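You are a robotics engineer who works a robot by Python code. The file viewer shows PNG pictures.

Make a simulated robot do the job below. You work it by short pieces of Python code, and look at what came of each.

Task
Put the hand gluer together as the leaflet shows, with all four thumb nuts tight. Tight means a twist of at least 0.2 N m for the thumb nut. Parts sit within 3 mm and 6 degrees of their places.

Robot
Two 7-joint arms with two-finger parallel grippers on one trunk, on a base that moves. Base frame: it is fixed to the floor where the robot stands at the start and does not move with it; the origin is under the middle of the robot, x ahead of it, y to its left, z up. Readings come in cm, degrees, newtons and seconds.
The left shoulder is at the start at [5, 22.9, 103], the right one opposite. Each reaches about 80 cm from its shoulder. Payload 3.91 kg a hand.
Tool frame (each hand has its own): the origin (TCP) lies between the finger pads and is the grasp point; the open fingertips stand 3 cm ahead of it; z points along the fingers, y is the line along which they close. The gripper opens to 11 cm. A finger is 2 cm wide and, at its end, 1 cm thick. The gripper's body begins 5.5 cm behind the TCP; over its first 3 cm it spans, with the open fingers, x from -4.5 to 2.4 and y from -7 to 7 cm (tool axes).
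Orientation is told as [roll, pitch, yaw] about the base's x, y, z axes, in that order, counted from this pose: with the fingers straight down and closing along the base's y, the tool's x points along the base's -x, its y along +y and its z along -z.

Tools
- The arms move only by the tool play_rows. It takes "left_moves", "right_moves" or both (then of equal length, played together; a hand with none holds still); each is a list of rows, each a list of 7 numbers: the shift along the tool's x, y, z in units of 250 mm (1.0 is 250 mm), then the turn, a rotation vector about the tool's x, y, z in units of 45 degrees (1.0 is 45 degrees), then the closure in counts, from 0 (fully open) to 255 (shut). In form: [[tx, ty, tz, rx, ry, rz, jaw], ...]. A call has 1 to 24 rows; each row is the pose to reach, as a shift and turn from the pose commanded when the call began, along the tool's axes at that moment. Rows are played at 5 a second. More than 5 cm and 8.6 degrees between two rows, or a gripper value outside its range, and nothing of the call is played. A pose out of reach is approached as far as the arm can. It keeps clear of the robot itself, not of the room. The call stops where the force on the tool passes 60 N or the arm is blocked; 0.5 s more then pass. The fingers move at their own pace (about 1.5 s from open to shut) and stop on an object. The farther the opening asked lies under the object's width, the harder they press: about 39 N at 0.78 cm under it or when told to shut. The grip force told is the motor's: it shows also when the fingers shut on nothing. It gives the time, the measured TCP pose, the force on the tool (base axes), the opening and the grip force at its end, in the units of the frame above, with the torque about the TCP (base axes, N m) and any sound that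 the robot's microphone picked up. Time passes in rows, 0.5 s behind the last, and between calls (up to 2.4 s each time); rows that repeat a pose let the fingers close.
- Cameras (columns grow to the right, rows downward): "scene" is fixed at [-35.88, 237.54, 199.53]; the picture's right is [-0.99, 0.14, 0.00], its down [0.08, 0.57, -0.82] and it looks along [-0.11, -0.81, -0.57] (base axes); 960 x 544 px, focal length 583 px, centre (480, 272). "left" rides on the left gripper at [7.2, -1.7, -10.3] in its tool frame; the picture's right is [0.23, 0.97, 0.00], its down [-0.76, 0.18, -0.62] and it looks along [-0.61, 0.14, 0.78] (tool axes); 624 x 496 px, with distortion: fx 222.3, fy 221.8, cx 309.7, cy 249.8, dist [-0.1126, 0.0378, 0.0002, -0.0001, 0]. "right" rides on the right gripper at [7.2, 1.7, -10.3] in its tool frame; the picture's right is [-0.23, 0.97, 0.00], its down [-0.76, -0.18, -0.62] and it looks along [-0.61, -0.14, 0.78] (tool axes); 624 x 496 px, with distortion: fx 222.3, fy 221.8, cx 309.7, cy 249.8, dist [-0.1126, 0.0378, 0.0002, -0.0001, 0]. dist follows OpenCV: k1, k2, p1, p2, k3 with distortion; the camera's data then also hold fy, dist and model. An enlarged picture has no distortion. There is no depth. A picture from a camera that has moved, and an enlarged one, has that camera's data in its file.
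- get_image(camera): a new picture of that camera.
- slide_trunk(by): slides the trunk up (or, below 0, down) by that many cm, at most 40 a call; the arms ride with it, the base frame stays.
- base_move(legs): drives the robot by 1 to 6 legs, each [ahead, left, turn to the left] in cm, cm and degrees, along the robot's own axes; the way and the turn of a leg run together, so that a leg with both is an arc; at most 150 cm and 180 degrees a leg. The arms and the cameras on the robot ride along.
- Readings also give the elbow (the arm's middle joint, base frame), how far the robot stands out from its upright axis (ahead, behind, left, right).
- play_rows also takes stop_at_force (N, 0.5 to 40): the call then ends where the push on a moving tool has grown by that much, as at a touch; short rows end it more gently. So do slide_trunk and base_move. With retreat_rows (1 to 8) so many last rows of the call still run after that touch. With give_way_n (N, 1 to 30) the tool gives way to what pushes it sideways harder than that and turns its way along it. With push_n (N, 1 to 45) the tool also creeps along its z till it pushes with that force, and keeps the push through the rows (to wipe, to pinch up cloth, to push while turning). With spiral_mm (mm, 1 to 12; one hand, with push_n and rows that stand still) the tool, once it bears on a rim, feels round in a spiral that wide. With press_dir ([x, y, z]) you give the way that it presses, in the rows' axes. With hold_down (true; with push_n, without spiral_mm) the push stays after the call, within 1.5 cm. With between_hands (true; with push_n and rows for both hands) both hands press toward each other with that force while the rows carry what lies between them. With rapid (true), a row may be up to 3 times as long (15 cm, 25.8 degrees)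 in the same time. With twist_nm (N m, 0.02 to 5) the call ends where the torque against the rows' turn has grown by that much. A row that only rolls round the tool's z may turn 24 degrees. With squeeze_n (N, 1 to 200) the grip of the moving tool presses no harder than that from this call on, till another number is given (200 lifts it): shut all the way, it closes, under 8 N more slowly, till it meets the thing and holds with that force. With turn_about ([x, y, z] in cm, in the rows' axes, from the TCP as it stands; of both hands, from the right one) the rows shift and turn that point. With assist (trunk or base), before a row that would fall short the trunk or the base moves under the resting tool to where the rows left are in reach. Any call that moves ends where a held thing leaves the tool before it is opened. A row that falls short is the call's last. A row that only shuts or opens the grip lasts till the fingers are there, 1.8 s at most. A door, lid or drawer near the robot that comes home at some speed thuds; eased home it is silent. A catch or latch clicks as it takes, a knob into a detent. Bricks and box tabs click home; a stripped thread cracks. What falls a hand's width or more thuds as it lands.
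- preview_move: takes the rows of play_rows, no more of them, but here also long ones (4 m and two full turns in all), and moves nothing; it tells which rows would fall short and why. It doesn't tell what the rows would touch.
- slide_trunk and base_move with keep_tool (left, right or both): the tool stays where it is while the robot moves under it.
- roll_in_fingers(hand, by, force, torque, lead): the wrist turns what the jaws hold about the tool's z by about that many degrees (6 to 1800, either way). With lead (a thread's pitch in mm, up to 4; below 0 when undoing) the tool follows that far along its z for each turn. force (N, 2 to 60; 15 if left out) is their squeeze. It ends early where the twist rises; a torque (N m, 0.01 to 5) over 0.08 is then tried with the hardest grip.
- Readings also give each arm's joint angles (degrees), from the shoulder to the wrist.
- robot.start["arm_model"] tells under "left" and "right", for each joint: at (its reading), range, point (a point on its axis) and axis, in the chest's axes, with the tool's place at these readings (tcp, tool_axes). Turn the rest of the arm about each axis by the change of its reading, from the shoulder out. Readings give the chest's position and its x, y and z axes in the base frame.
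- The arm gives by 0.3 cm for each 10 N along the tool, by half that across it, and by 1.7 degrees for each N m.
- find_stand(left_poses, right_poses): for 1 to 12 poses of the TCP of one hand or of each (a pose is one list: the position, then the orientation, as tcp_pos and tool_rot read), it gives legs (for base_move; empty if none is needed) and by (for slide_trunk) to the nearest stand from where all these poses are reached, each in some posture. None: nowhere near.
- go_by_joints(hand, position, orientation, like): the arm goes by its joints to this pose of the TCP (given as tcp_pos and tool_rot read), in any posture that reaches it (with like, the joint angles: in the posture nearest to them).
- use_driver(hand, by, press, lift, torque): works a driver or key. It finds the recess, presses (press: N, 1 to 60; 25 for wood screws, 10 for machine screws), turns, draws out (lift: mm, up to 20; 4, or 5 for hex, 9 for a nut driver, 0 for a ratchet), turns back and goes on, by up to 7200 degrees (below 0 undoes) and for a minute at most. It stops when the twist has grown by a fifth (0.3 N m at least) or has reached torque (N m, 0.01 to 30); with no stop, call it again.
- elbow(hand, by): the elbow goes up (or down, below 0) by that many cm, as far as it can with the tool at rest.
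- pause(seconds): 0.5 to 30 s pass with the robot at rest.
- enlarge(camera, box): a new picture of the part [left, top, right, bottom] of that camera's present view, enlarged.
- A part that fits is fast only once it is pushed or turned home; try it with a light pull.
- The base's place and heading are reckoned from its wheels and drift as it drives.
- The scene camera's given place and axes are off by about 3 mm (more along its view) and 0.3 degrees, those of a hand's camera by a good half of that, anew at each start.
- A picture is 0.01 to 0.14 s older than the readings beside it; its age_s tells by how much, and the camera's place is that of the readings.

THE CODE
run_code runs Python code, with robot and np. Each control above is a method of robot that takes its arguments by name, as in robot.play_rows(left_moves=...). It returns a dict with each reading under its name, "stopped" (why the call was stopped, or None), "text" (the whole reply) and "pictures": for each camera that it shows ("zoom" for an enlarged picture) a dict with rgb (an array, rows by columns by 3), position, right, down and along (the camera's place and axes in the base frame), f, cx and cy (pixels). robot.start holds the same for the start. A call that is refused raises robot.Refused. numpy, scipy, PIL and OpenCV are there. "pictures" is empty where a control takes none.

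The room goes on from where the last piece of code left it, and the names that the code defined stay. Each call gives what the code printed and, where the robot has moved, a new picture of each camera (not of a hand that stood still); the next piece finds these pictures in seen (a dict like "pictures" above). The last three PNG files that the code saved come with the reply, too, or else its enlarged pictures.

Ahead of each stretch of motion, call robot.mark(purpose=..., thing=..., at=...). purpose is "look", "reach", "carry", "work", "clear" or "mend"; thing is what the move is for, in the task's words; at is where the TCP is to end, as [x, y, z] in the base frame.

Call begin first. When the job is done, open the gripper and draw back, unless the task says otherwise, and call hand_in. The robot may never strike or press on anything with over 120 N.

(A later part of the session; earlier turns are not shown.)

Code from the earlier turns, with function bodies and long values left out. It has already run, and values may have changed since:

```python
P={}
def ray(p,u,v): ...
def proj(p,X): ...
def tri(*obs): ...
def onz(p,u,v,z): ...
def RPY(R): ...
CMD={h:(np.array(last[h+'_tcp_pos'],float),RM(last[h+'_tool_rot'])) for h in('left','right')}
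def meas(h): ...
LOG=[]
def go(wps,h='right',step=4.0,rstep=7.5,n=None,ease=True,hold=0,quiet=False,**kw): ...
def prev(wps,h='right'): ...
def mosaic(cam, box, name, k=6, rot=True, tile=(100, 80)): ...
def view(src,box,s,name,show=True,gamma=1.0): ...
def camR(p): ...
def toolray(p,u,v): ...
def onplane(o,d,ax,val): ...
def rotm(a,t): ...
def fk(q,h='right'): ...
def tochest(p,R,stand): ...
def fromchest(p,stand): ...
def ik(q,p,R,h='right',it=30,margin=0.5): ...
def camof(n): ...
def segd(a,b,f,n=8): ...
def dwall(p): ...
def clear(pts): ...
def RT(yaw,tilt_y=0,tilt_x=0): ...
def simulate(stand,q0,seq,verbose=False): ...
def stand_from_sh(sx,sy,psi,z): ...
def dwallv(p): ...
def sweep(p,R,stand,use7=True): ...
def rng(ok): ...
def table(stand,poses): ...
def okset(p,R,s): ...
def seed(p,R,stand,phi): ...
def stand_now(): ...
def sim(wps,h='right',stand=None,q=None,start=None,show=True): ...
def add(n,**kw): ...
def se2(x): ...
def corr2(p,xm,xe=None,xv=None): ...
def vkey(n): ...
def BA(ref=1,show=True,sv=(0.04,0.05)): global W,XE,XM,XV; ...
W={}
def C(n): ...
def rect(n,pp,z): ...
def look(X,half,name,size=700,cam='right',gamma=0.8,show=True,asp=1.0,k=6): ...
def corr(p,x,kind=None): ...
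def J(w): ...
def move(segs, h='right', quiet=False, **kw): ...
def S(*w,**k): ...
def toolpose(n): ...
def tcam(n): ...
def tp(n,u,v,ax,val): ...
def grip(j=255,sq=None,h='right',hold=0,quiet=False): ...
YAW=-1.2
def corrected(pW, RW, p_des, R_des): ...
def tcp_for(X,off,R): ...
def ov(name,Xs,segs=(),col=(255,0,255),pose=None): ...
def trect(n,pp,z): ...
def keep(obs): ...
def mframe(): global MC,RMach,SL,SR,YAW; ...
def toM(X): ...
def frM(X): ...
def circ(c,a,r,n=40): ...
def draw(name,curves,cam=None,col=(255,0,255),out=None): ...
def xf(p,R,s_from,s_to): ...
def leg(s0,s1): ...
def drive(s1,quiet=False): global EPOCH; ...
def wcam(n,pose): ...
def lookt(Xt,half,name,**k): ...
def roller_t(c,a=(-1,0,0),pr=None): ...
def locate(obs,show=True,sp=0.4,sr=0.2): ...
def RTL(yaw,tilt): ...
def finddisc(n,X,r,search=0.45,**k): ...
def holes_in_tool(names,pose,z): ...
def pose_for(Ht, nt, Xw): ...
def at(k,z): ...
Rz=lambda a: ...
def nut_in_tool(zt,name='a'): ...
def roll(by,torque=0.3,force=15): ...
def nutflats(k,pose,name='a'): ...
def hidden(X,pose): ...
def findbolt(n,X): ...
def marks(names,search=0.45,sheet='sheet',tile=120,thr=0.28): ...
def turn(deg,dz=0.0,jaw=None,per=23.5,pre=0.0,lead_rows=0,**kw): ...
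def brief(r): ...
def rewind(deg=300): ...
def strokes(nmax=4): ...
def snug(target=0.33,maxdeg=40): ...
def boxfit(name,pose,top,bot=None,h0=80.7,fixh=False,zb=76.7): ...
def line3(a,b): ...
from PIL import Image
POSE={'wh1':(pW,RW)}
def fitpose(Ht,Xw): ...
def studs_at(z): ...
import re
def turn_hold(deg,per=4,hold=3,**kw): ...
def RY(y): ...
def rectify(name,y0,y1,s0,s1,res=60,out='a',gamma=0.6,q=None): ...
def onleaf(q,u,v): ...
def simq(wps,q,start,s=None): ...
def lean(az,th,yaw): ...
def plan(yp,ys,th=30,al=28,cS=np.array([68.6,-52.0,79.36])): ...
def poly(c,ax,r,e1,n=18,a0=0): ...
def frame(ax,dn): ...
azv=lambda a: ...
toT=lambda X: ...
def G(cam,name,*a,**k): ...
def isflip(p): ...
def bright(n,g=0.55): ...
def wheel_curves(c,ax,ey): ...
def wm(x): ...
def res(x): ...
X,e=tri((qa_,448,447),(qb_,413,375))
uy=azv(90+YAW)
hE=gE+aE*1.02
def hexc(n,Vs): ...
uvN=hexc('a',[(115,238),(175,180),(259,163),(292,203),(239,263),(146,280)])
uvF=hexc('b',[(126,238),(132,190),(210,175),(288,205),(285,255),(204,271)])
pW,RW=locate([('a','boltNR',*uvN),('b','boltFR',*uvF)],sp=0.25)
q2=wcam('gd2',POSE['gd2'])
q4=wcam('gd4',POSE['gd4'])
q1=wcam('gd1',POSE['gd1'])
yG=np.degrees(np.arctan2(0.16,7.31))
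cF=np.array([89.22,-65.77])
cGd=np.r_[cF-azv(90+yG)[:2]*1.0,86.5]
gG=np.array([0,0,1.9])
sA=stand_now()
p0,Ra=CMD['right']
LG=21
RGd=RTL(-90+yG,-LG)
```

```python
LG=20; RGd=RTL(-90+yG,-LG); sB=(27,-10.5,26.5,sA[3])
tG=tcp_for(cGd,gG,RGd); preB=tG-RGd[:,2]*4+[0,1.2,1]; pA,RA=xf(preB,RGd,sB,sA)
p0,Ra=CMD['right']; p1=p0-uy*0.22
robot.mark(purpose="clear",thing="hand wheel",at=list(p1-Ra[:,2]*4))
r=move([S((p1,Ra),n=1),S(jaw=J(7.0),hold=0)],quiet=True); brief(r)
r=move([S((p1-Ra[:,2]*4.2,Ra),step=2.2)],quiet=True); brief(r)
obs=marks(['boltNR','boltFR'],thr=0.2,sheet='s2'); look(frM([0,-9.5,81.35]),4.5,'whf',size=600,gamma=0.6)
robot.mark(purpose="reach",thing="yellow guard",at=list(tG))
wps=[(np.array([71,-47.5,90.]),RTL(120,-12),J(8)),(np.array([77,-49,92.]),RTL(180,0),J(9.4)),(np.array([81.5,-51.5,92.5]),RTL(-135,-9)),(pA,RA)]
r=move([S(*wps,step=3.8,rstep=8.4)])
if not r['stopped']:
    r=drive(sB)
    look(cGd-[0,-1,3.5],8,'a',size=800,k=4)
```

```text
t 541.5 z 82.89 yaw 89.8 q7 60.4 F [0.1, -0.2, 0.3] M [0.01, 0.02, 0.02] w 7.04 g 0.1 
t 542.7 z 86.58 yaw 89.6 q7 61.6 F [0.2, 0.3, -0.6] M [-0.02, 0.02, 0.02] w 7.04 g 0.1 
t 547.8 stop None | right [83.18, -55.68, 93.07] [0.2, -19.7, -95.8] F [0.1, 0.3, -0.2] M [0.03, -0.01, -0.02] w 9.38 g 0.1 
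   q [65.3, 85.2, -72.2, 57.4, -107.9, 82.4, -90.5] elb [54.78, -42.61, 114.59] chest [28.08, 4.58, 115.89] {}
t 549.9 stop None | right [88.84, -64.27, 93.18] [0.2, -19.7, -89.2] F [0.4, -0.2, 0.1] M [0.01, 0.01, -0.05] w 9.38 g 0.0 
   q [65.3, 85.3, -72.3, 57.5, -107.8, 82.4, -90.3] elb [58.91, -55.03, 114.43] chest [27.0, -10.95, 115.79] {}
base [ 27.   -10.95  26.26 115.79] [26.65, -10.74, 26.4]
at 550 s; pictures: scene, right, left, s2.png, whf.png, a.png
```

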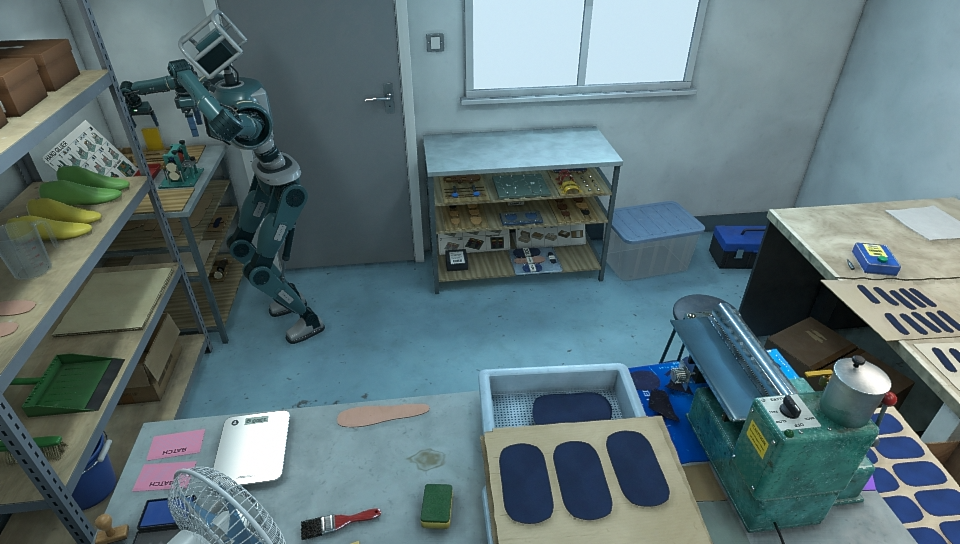

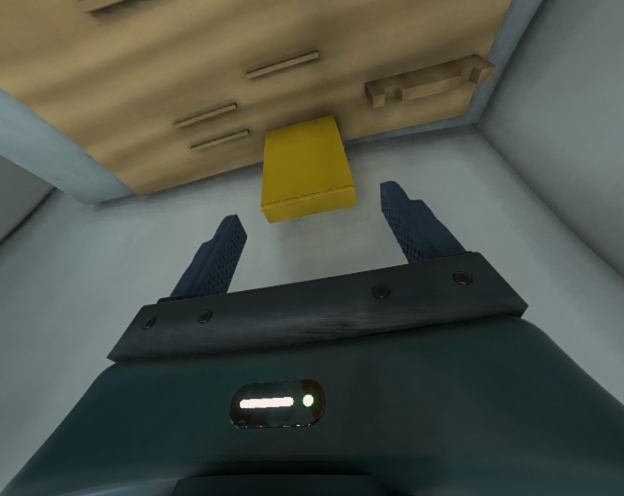

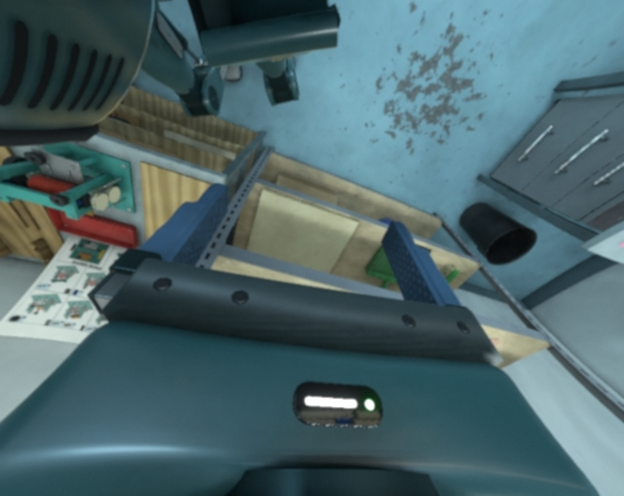

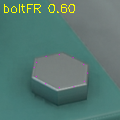

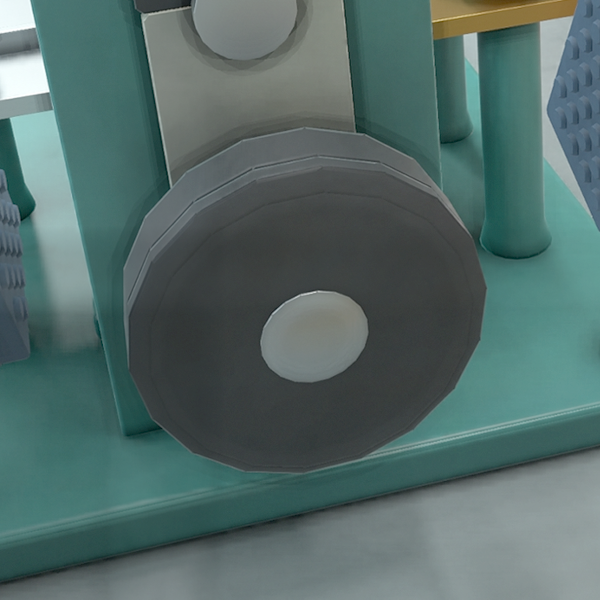

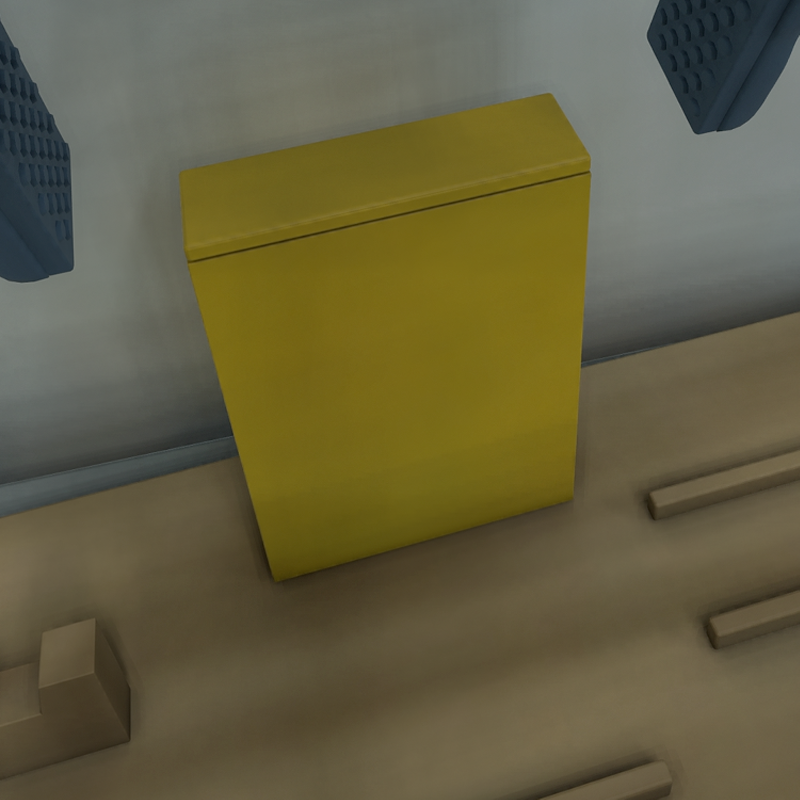

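```python
ex=azv(yG); ey=azv(90+yG); wG=7.34
def gpt(sx,dy,z): return np.r_[cF,z]+ex*sx*wG/2+ey*dy
ob=[('a',gpt(1,0,76.84),275,581),('a',gpt(-1,0,76.84),574,501),('a',gpt(1,0,87.74),189,262),('a',gpt(-1,0,87.74),591,172)]
pW,RW=locate(ob,sp=1.0,sr=0.6); q=wcam('a',(pW,RW))
for uv in [(275,581),(574,501),(189,262),(591,172)]: print(onplane(*ray(q,*uv),2,76.84 if uv[1]>400 else 87.74))
print('top front',onplane(*ray(q,186,248),1,-65.68),onplane(*ray(q,590,157),1,-65.85))
print('top back',onz(q,180,171,88.08),onz(q,551,93,88.08))
print('board edge',onz(q,0,517,76.84),onz(q,236,456,76.84),'table edge',onz(q,0,485,76.0),onz(q,233,436,76.0))
```

```text
located [ 89.38 -63.88  93.1 ] [  0.27 -19.59 -88.83] cam [ 89.08 -64.25  93.11] cmd [ 88.97 -64.31  93.04] [  0. -20. -89.] res [0.5 0.7 0.5 0.5] dropped []
[ 92.9  -65.7   76.84]
[ 85.55 -65.83  76.84]
[ 92.88 -65.68  87.74]
[ 85.56 -65.87  87.74]
top front [ 92.86 -65.68  88.09] [ 85.6  -65.85  88.13]
top back [ 92.93 -67.62  88.08] [ 85.63 -67.8   88.08]
board edge [ 99.57 -68.82  76.84] [ 93.59 -68.99  76.84] table edge [100.01 -70.25  76.  ] [ 93.74 -70.13  76.  ]
at 550 s; pictures: none, as the robot has not moved
```

```python
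pc,Rc=corrected(pW,RW,tG,RGd); print(tG,pc)
r=move([S((pc+[0,0.9,2.6],Rc),(pc,Rc),step=1.5)],stop_at_force=6)
if not r['stopped']:
    r=grip(255,200)
    lookt([1.5,0,5.5],8,'a',size=800,k=4)
```

```text
[ 89.23 -66.12  88.29] [ 88.82 -66.54  88.23]
t 552.4 stop None | right [88.8, -66.44, 88.3] [0.0, -20.2, -89.1] F [0.0, -0.2, -0.3] M [-0.01, -0.02, 0.01] w 9.38 g 0.0 
   q [59.4, 82.4, -74.8, 50.1, -104.0, 73.9, -92.8] elb [60.01, -54.09, 113.37] chest [27.01, -10.96, 115.79] {}
t 553.6 stop None | right [88.8, -66.43, 88.3] [0.0, -20.2, -89.1] F [0.1, 1.1, -0.4] M [0.0, 0.0, 0.01] w 7.39 g 39.0 
   q [59.4, 82.4, -74.8, 50.1, -104.0, 73.9, -92.8] elb [60.01, -54.09, 113.37] chest [27.0, -10.96, 115.79] {}
at 554 s; pictures: scene, right, a.png
```

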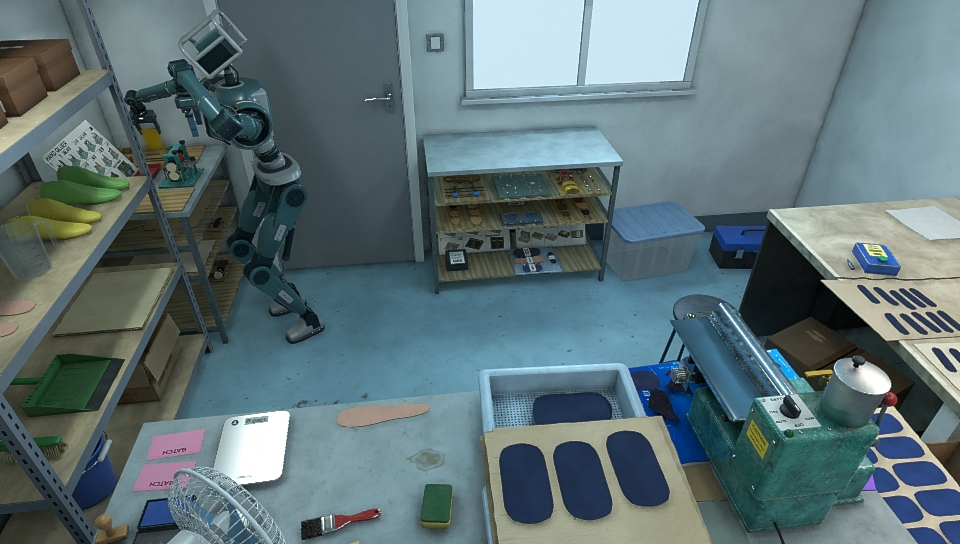

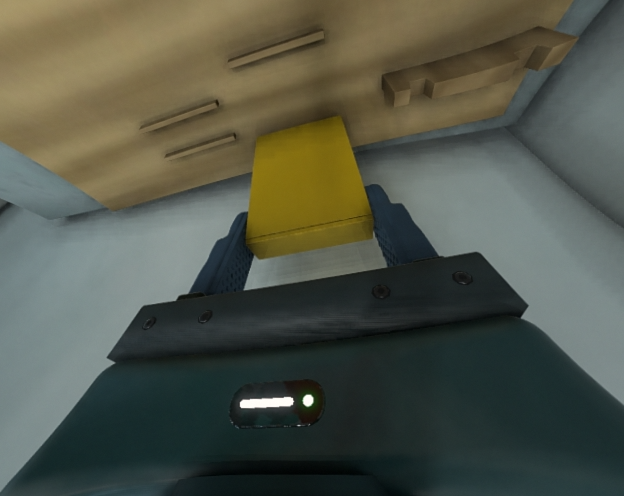

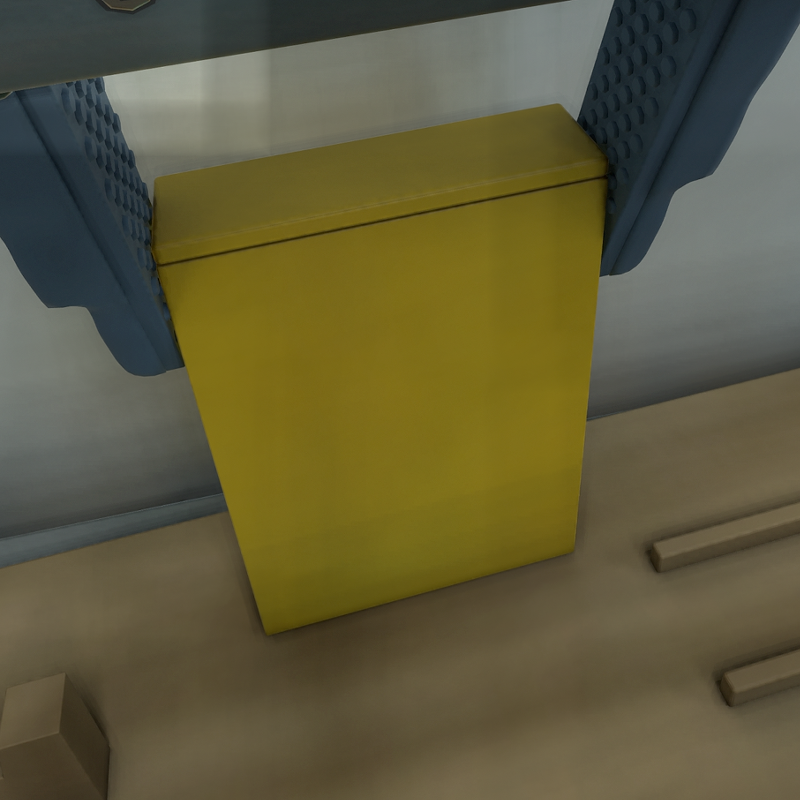

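```python
ob=[('a',gpt(1,0,76.84),267,635),('a',gpt(-1,0,76.84),575,550),('a',gpt(1,0,87.74),159,266),('a',gpt(-1,0,87.74),607,177)]
pG,RG=locate(ob,sp=1.0,sr=0.6)
FG=RG.T@np.stack([ex,ey,[0,0,1]],1); oG=RG.T@(gpt(0,0,76.84)-pG); print(oG,FG.round(3))   # guard frame in tool: origin = middle of the outer face's foot edge
RMg=np.stack([azv(YAW),azv(90+YAW),[0,0,1]],1); RP=RMg@FG.T; print(RPY(RP))
def gpose(z,x=0,y=10.0): return tcp_for(frM([x,y,z]),oG,RP)
p0,Ra=CMD['right']
robot.mark(purpose="carry",thing="yellow guard",at=list(gpose(76.9)))
r=move([S((p0+[0,0.2,1.5],Ra),(p0+[0,1.6,3.4],Ra),step=1.8)],stop_at_force=None) if False else move([S((p0+[0,0.2,1.5],Ra),(p0+[0,1.6,3.4],Ra),step=1.8)])
if not r['stopped']: r=drive((27.9,4.5,19.5,116))
if not r['stopped']:
    p0,Ra=CMD['right']; tg=gpose(88.7)+[-0.2,-0.1,0]
    wps=[(p0+[-1.5,6,5],Ra),(np.array([81,-35,100.]),RP),(np.array([76,-23.5,101.5]),RP),(tg+[1.5,0,1.2],RP),(tg,RP)]
    sim(wps)
    r=move([S(*wps,step=3.4)])
    obs=marks(['boltNL','boltFL','gN','gF','pinFL','sNL','sFL']); print([o[1] for o in obs]); pW,RW=locate(obs,sp=0.8,sr=0.5)
    lookt(oG,5.5,'a',size=800,k=4)
```

```text
located [ 89.25 -65.96  88.37] [  0.15 -20.14 -89.1 ] cam [ 88.88 -66.41  88.5 ] cmd [ 88.82 -66.54  88.23] [ -0.27 -20.41 -88.91] res [1.4 1.2 0.4 0.7] dropped []
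[ 4.14 -0.06 10.76] [[ 0.01  0.94 -0.34]
 [ 1.   -0.01  0.  ]
 [ 0.   -0.34 -0.94]]
[  0.15 -20.14 -91.49]
t 554.9 stop None | right [88.72, -64.89, 91.61] [0.0, -20.2, -89.1] F [-0.2, -1.0, -1.1] M [-0.01, 0.0, -0.03] w 7.39 g 39.3 
   q [62.7, 85.0, -72.5, 56.4, -107.0, 79.9, -90.4] elb [59.33, -55.07, 114.27] chest [27.0, -10.97, 115.79] {}
t 557.1 stop None | right [83.01, -56.55, 91.65] [0.0, -20.2, -95.8] F [-0.3, 0.3, -0.7] M [-0.03, 0.0, 0.0] w 7.39 g 38.6 
   q [62.7, 85.0, -72.5, 56.5, -107.0, 79.9, -90.3] elb [54.94, -42.56, 114.55] chest [28.06, 4.3, 115.86] {}
base [ 28.06   4.3   19.53 115.86] [28.03, 4.76, 19.5]
  sim clear   6.7 err  0.0 [  66.   91.  -70.   76. -109.   91.  -80.] [ 52. -44. 116.]
  sim clear   6.7 err  0.0 [  71.   85.  -66.   99. -108.  106.  -59.] [ 55. -43. 115.]
  sim clear   9.5 err  0.0 [ 83.  78. -75. 116. -99. 114. -34.] [ 58. -41. 115.]
  sim clear  10.0 err  0.0 [ 88.  83. -80. 131. -93. 114. -24.] [ 56. -43. 116.]
  sim clear   9.2 err  0.0 [ 86.  85. -81. 134. -94. 113. -22.] [ 55. -43. 116.]
t 560.6 stop None | right [67.7, -22.39, 100.27] [0.5, -20.0, -91.7] F [-0.4, 0.6, -1.3] M [-0.01, -0.02, 0.01] w 7.39 g 39.2 
   q [70.7, 85.0, -65.9, 134.4, -95.5, 113.2, -21.7] elb [54.75, -42.84, 115.56] chest [28.04, 4.52, 116.57] {}
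['boltNL', 'boltFL', 'gN', 'gF', 'sFL']
located [ 67.85 -22.12 100.28] [  0.56 -19.87 -91.46] cam [ 67.76 -22.44 100.26] cmd [ 67.78 -22.46 100.23] [  0.15 -20.14 -91.49] res [0.7 0.6 0.2 0.5 0.4] dropped []
at 561 s; pictures: scene, right, left, sheet.png, a.png
```

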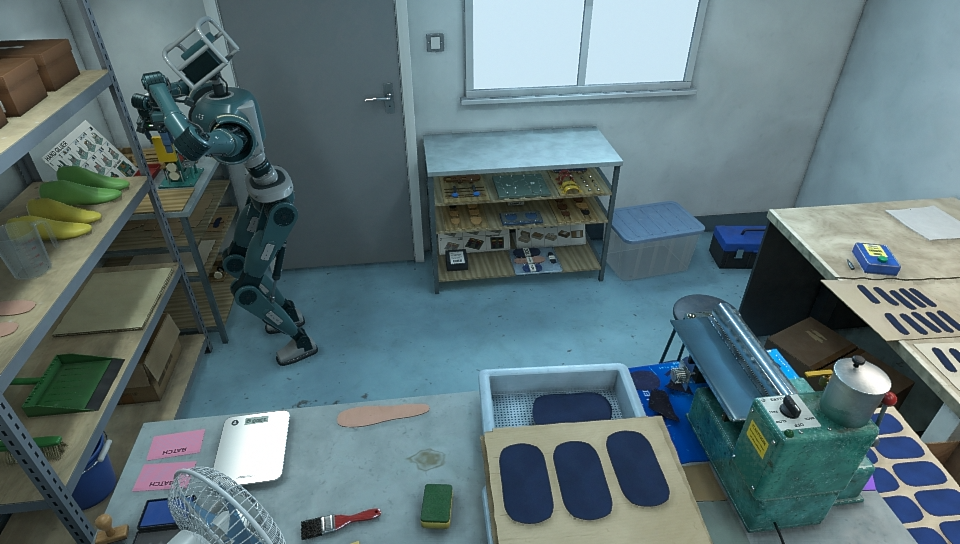

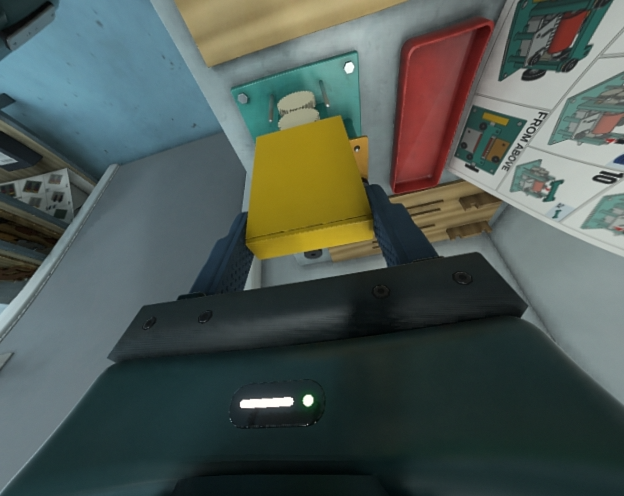

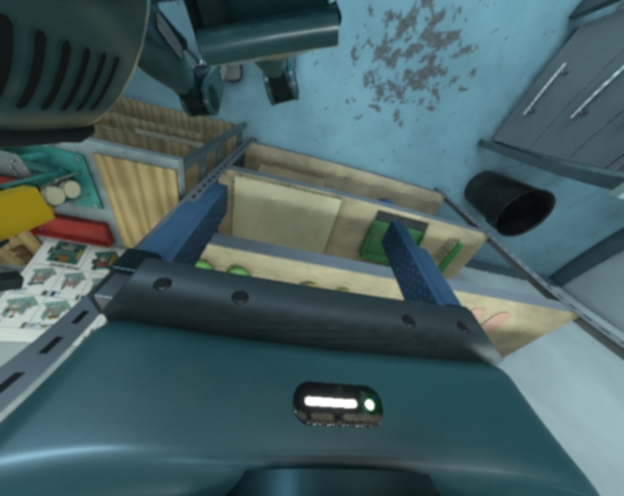

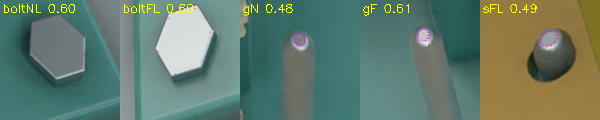

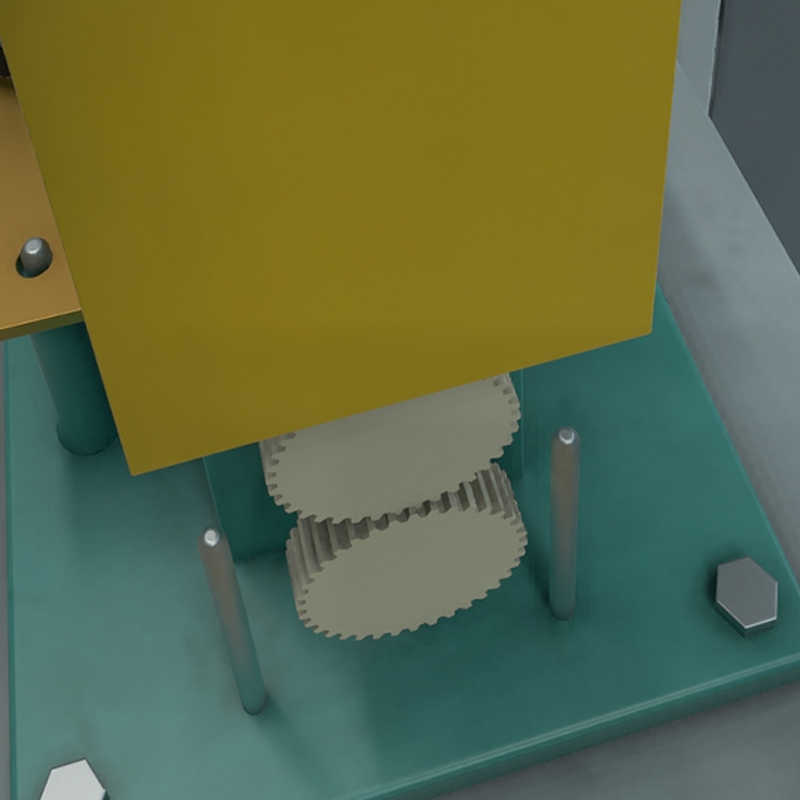

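```python
q=wcam('a',(pW,RW)); qt=tcam('a')
print('model foot',[toM(pW+RW@(oG+FG[:,0]*s_*3.69)) for s_ in (1,-1)])
zf=(pW+RW@oG)[2]; print('seen foot',toM(onz(q,132,476,zf)),toM(onz(q,652,333,zf)))
print('pins',toM(W['gF']),toM(W['gN']),'feet',toM(onz(q,254,706,76.9)),toM(onz(q,562,611,76.9)))
cur=[circ(frM([0.05,9.3,81.35]),azv(90+YAW),2.15),circ(frM([0.0,9.08,85.6]),azv(90+YAW),2.15)]
draw('a',cur,q)
```

```text
model foot [array([ 3.63, 10.3 , 88.77]), array([-3.75, 10.28, 88.72])]
seen foot [ 3.67 10.31 88.75] [-3.73 10.31 88.75]
pins [ 3.1   8.79 83.4 ] [-3.1   8.8  83.43] feet [ 3.12  8.89 76.9 ] [-3.08  8.86 76.9 ]
at 561 s; pictures: a.png
```

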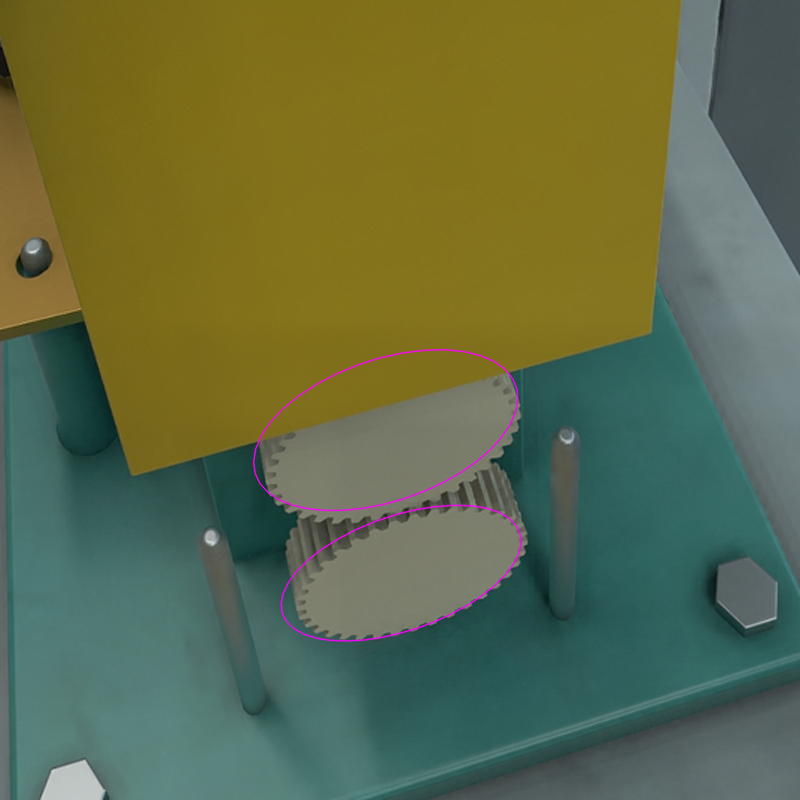

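```python
pc,Rc=corrected(pW,RW,gpose(88.5,y=10.03),RP); print(pc,RPY(Rc))
r=move([S((pc,Rc),n=1,hold=1),S((pc+[0,0,-1.6],),step=0.45,ease=False),S((pc+[0,0,-4.5],),step=0.5,ease=False)],stop_at_force=4)
obs=marks(['boltNL','boltFL','gN','gF','sFL']); print([o[1] for o in obs]); pW,RW=locate(obs,sp=0.8,sr=0.5)
lookt(oG,5.5,'a',size=800,k=4)
print('model foot',[toM(pW+RW@(oG+FG[:,0]*s_*3.69)) for s_ in (1,-1)])
```

```text
[ 67.91 -22.66  99.98] [ -0.25 -20.42 -91.52]
t 563.4 stop None | right [67.88, -22.47, 95.49] [0.1, -20.2, -91.9] F [-0.3, 0.2, -0.5] M [0.01, 0.01, -0.01] w 7.39 g 38.6 
   q [64.4, 84.8, -70.3, 133.4, -102.9, 106.2, -21.2] elb [54.86, -42.92, 114.8] chest [28.04, 4.52, 116.57] {}
['boltNL', 'boltFL', 'sFL']
located [ 68.07 -22.26  95.53] [  0.15 -20.17 -91.65] cam [ 68.02 -22.48  95.53] cmd [ 67.91 -22.66  95.48] [ -0.25 -20.42 -91.52] res [0.5 0.5 0.9] dropped []
model foot [array([ 3.78, 10.08, 84.  ]), array([-3.6, 10.1, 84. ])]
at 563 s; pictures: scene, right, sheet.png, a.png
```

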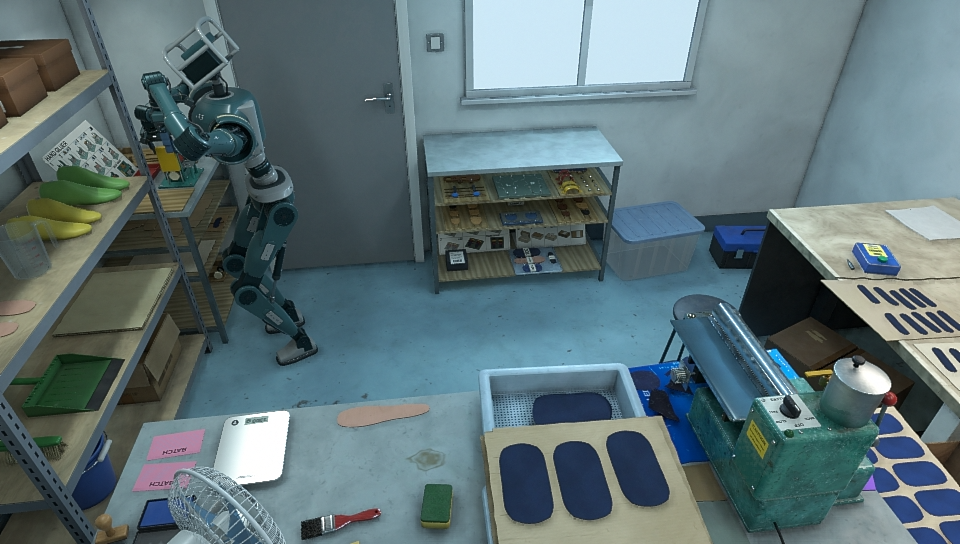

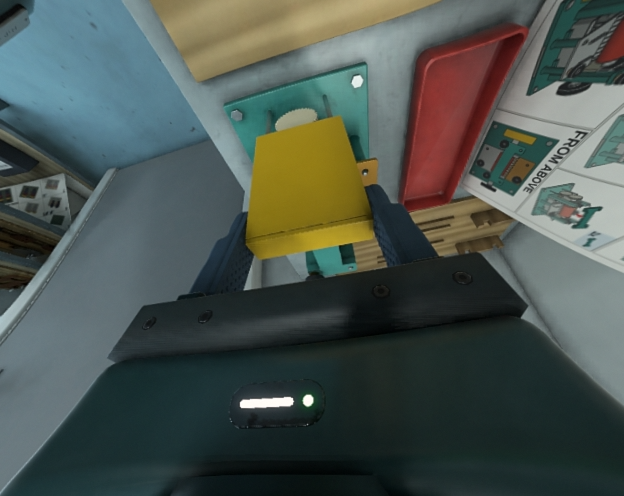

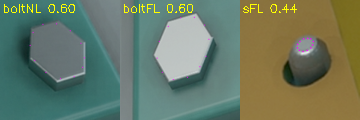

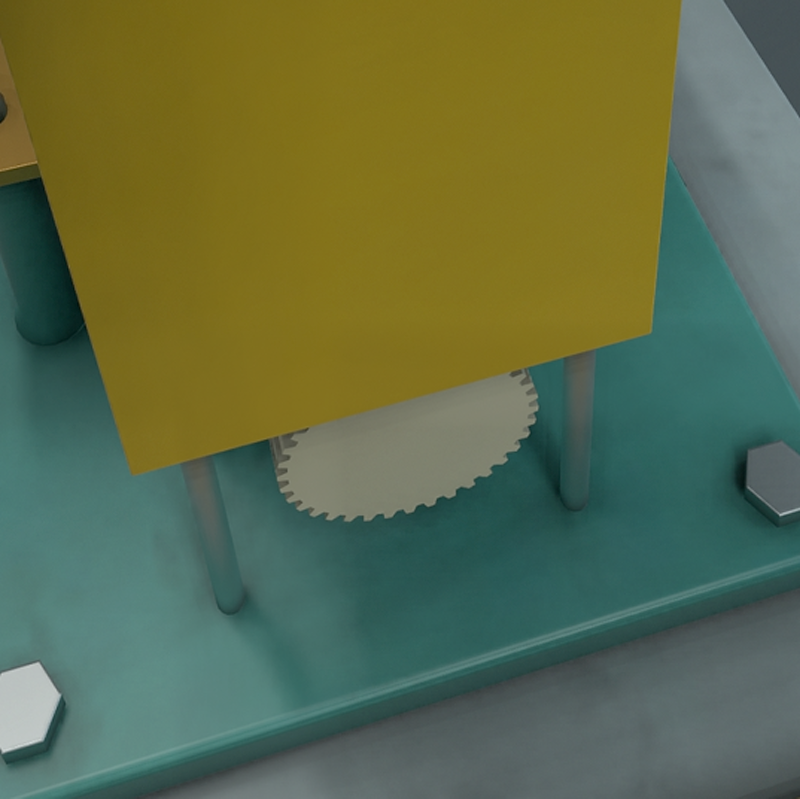

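```python
p0,Ra=CMD['right']; p1=p0+[-0.12,-0.09,0]
r=move([S((p1,Ra),n=1),S((p1+[0,0,-1.4],),step=0.28,ease=False),S((p1+[0,0,-6.4],),step=0.5,ease=False),S((p1+[0,0,-7.35],),step=0.25,ease=False)],stop_at_force=6)
obs=marks(['boltNL','boltFL','sFL']); print([o[1] for o in obs]); pW,RW=locate(obs,sp=0.8,sr=0.5)
lookt(oG,5.5,'a',size=800,k=4)
print('model foot',[toM(pW+RW@(oG+FG[:,0]*s_*3.69)) for s_ in (1,-1)], r.get('heard'))
```

```text
t 568.2 stop stopped in row 20 (right hand): the force on the tool changed by as much as was asked; the commanded pose now lies on the row's line, as far along as the tool got | right [67.72, -22.62, 88.31] [0.0, -20.2, -91.8] F [0.2, -0.5, 1.1] M [0.01, 0.05, 0.0] w 7.39 g 38.8 
   q [55.7, 82.4, -76.4, 130.1, -113.5, 96.5, -19.3] elb [55.32, -42.47, 113.18] chest [28.04, 4.52, 116.56] {}
['boltNL', 'boltFL']
located [ 67.98 -22.36  88.45] [  0.03 -20.14 -91.69] cam [ 67.75 -22.68  88.52] cmd [ 67.72 -22.62  88.31] [  0.  -20.2 -91.8] res [0.1 0.1] dropped []
model foot [array([ 3.67,  9.98, 76.92]), array([-3.71, 10.01, 76.93])] None
at 568 s; pictures: scene, right, sheet.png, a.png
```

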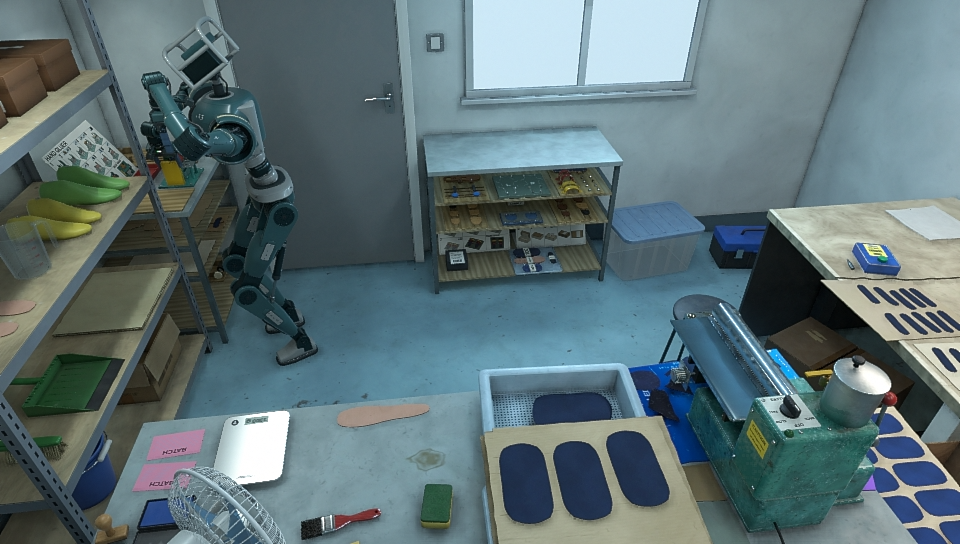

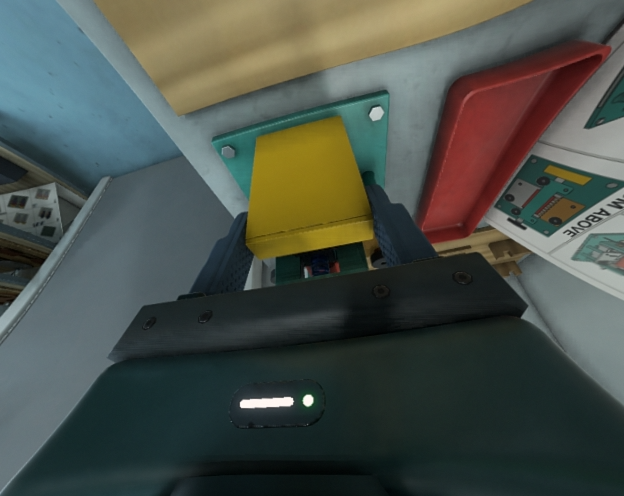

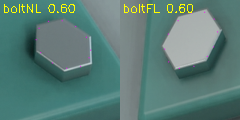

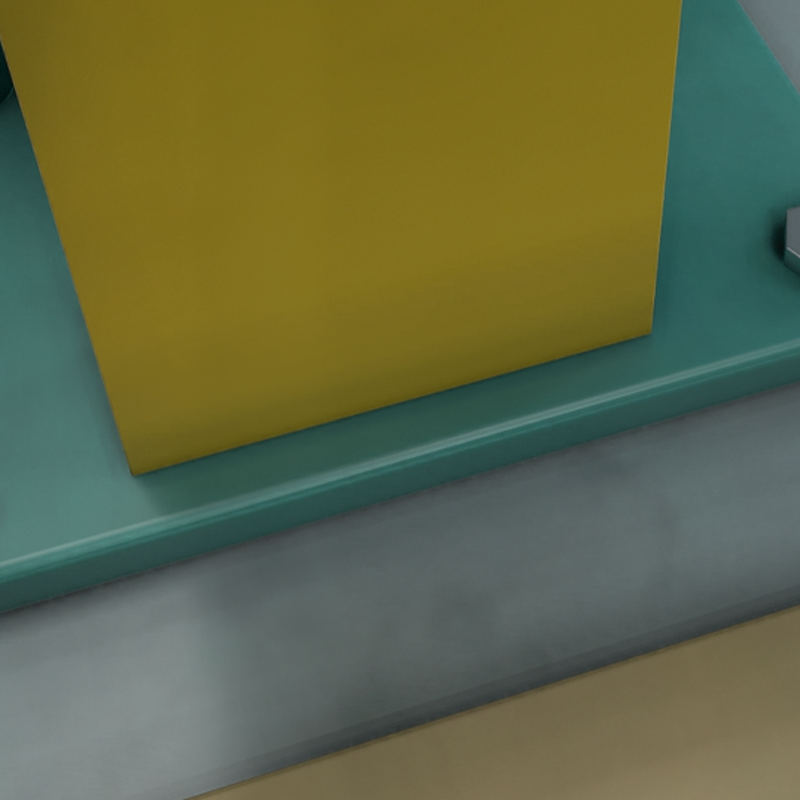

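```python
print([(re.search(r'time: ([\d.]+)',t).group(1),re.search(r'heard: (.*)',t).group(1)) for t in LOG if t and 'heard' in t])
p0,Ra=CMD['right']
robot.mark(purpose="work",thing="yellow guard, pressed home",at=list(p0))
r=move([S((p0+[0,0,-0.6],Ra),step=0.15,ease=False)],stop_at_force=15); print(r.get('heard'))
```

```text
[('538.3', 'snap')]
t 569.8 stop stopped in row 4 (right hand): the force on the tool changed by as much as was asked; the commanded pose now lies on the row's line, as far along as the tool got | right [67.73, -22.61, 88.32] [0.1, -20.2, -91.9] F [0.3, -0.1, 1.1] M [-0.06, 0.03, 0.03] w 7.39 g 38.7 
   q [55.5, 82.3, -76.2, 130.1, -113.6, 96.6, -19.2] elb [55.32, -42.47, 113.18] chest [28.03, 4.52, 116.55] {}
None
at 570 s; pictures: scene
```

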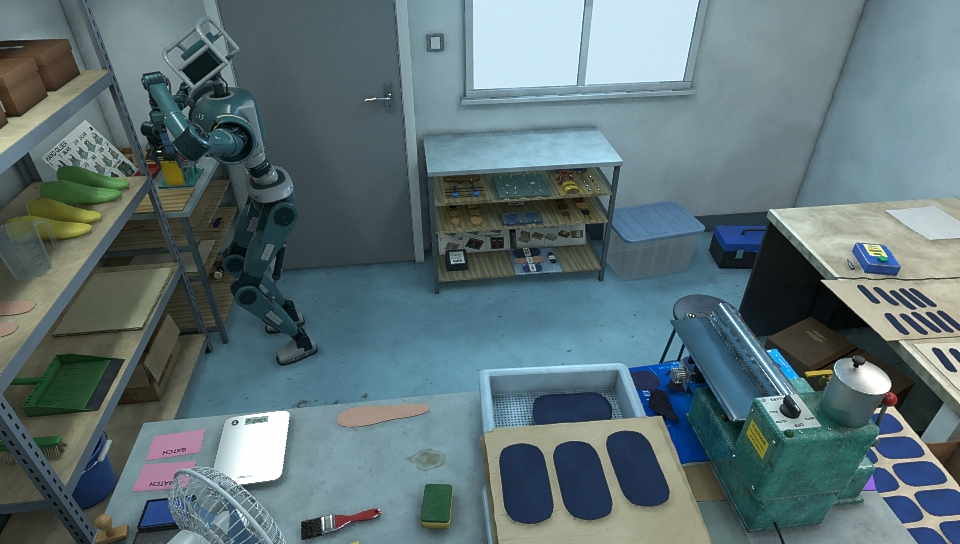

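```python
p0,Ra=CMD['right']; tg=np.array([69.5,-28.5,104.0])
robot.mark(purpose="clear",thing="yellow guard",at=list(tg))
r=move([S(jaw=J(9.4))],quiet=True); brief(r)
wps=[(p0-Ra[:,2]*4.5,Ra),(p0+[0.5,1.0,10],RTL(-91,-12),0),(tg,RT(-91),0)]
sim([w[:2] for w in wps])
r=move([S(*wps,step=3.0)])
obs=marks(['boltNL','boltFL','boltNR','boltFR','pinFL','pinFR','sNL','sFL']); pW,RW=locate(obs,sp=0.6,sr=0.4)
look(frM([0,0,85]),12,'a',size=900,k=5,gamma=0.7)
z=robot.enlarge(camera='scene',box=[130,135,236,195]); Image.fromarray(z['pictures']['zoom']['rgb']).save('b.png')
```

```text
t 570.3 z 88.37 yaw -91.9 q7 -19.2 F [0.3, 0.2, -0.2] M [0.03, -0.01, -0.01] w 9.37 g 0.0 
  sim clear  10.2 err  0.0 [  60.   81.  -72.  132. -108.  103.  -18.] [ 56. -42. 114.]
  sim clear   7.7 err  0.0 [ 66.  89. -65. 133. -95. 102. -26.] [ 53. -44. 116.]
  sim clear   3.9 err  0.0 [ 71. 105. -62. 123. -80.  96. -49.] [ 45. -46. 119.]
t 572.4 stop None | right [69.47, -28.52, 104.2] [0.3, 0.2, -90.6] F [0.0, 0.2, -0.1] M [0.02, -0.02, -0.03] w 10.76 g 0.0 
   q [70.3, 104.8, -59.8, 123.4, -79.8, 96.3, -49.5] elb [45.22, -46.06, 119.35] chest [28.04, 4.52, 116.57] {}
located [ 69.67 -28.19 104.14] [  0.29   0.18 -90.42] cam [ 69.52 -28.42 104.13] cmd [ 69.5 -28.5 104. ] [  0.   0. -91.] res [0.2 0.3 0.5 0.8 0.4] dropped []
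at 572 s; pictures: scene, right, sheet.png, a.png, b.png
```

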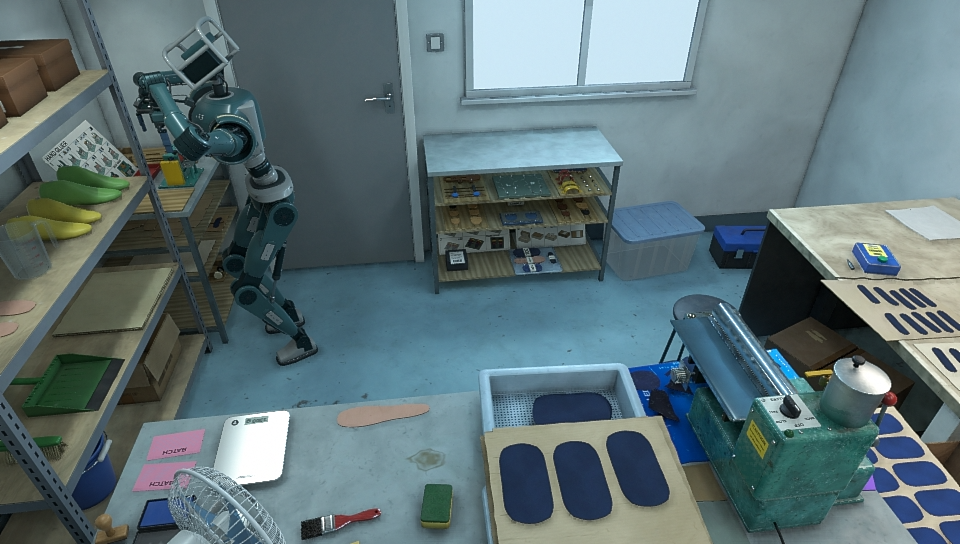

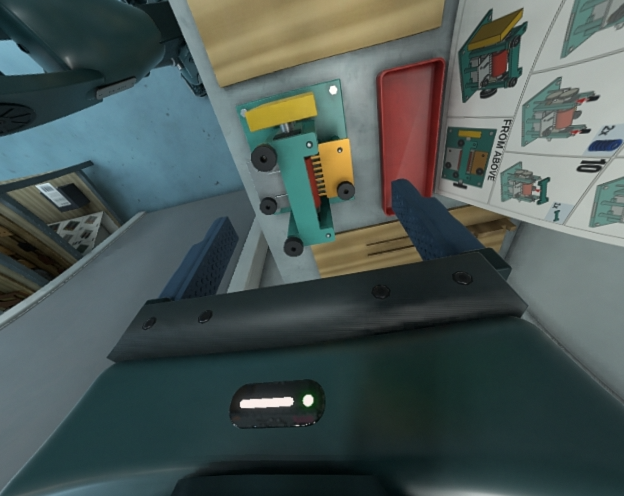

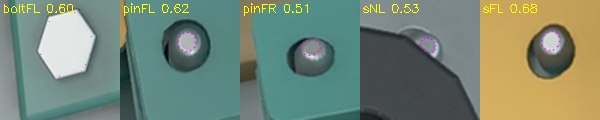

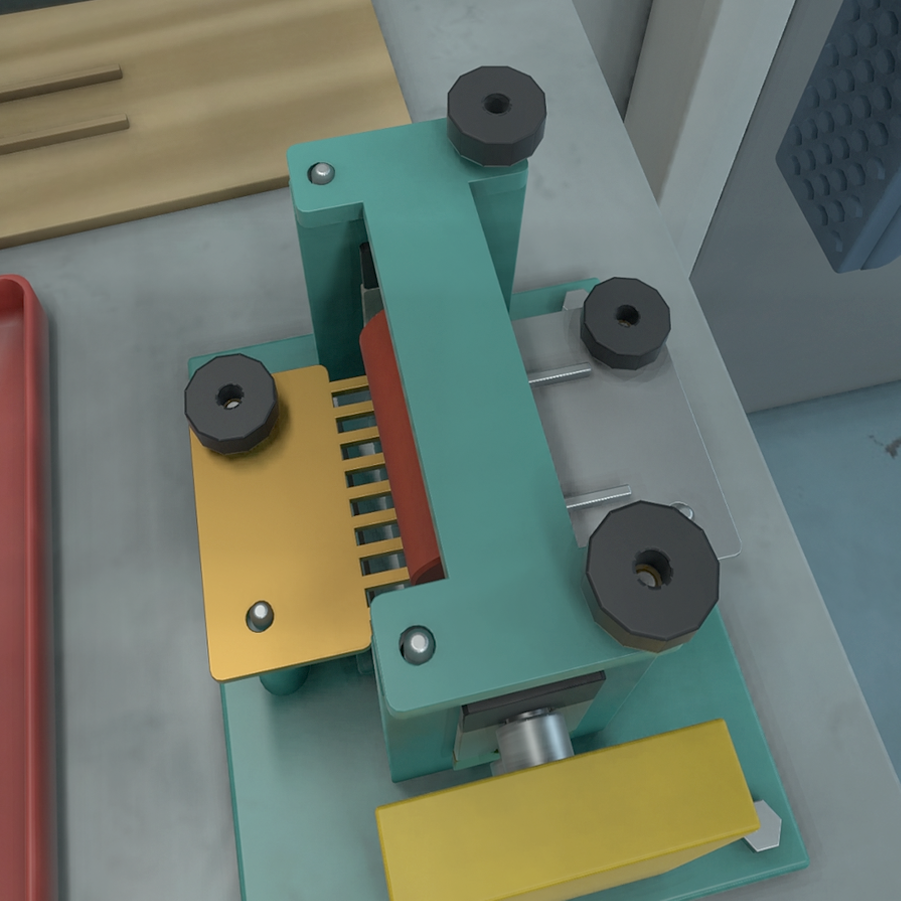

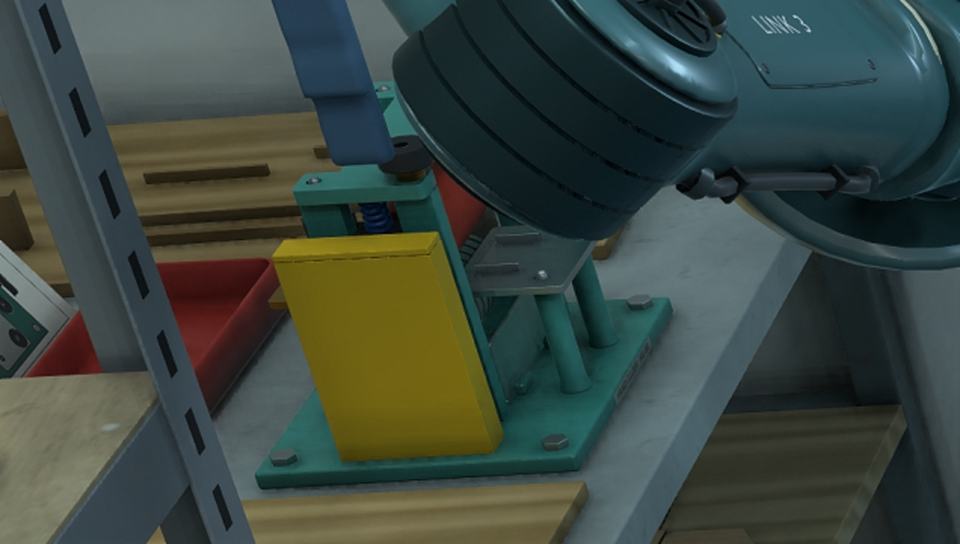

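```python
q=wcam('a',(pW,RW))
print('guard top',[toM(onz(q,*uv,88.15)).round(2) for uv in [(376,811),(724,720),(759,829)]])
for nm,uv,xy in (('NR',(497,104),(-2.32,-5.8)),('NL',(653,569),(-2.32,5.8)),('feed',(627,316),(-5.8,-2.7)),('comb',(230,396),(5.8,-2.7))):
    o,d=ray(q,*uv); T=frM([*xy,0])[:2]; t=((T-o[:2])@d[:2])/(d[:2]@d[:2]); print(nm,toM(o+t*d).round(2))
bright('a',0.7); uyM=azv(90+YAW)
draw('a',[circ(frM([0,yy,85.4]),uyM,2.05) for yy in (3.35,-3.35)],q)
look(frM([0,6.5,87.5]),3.2,'b',size=600,gamma=0.55)
z=robot.enlarge(camera='left',box=[0,130,130,260]); Image.fromarray(z['pictures']['zoom']['rgb']).save('c.png')
```

```text
guard top [array([ 3.67,  8.14, 88.15]), array([-3.66,  8.12, 88.15]), array([-3.6 , 10.05, 88.15])]
NR [-2.33 -5.8  91.8 ]
NL [-2.32  5.8  91.78]
feed [-5.82 -2.68 84.69]
comb [ 5.77 -2.7  84.73]
at 572 s; pictures: a.png, b.png, c.png
```

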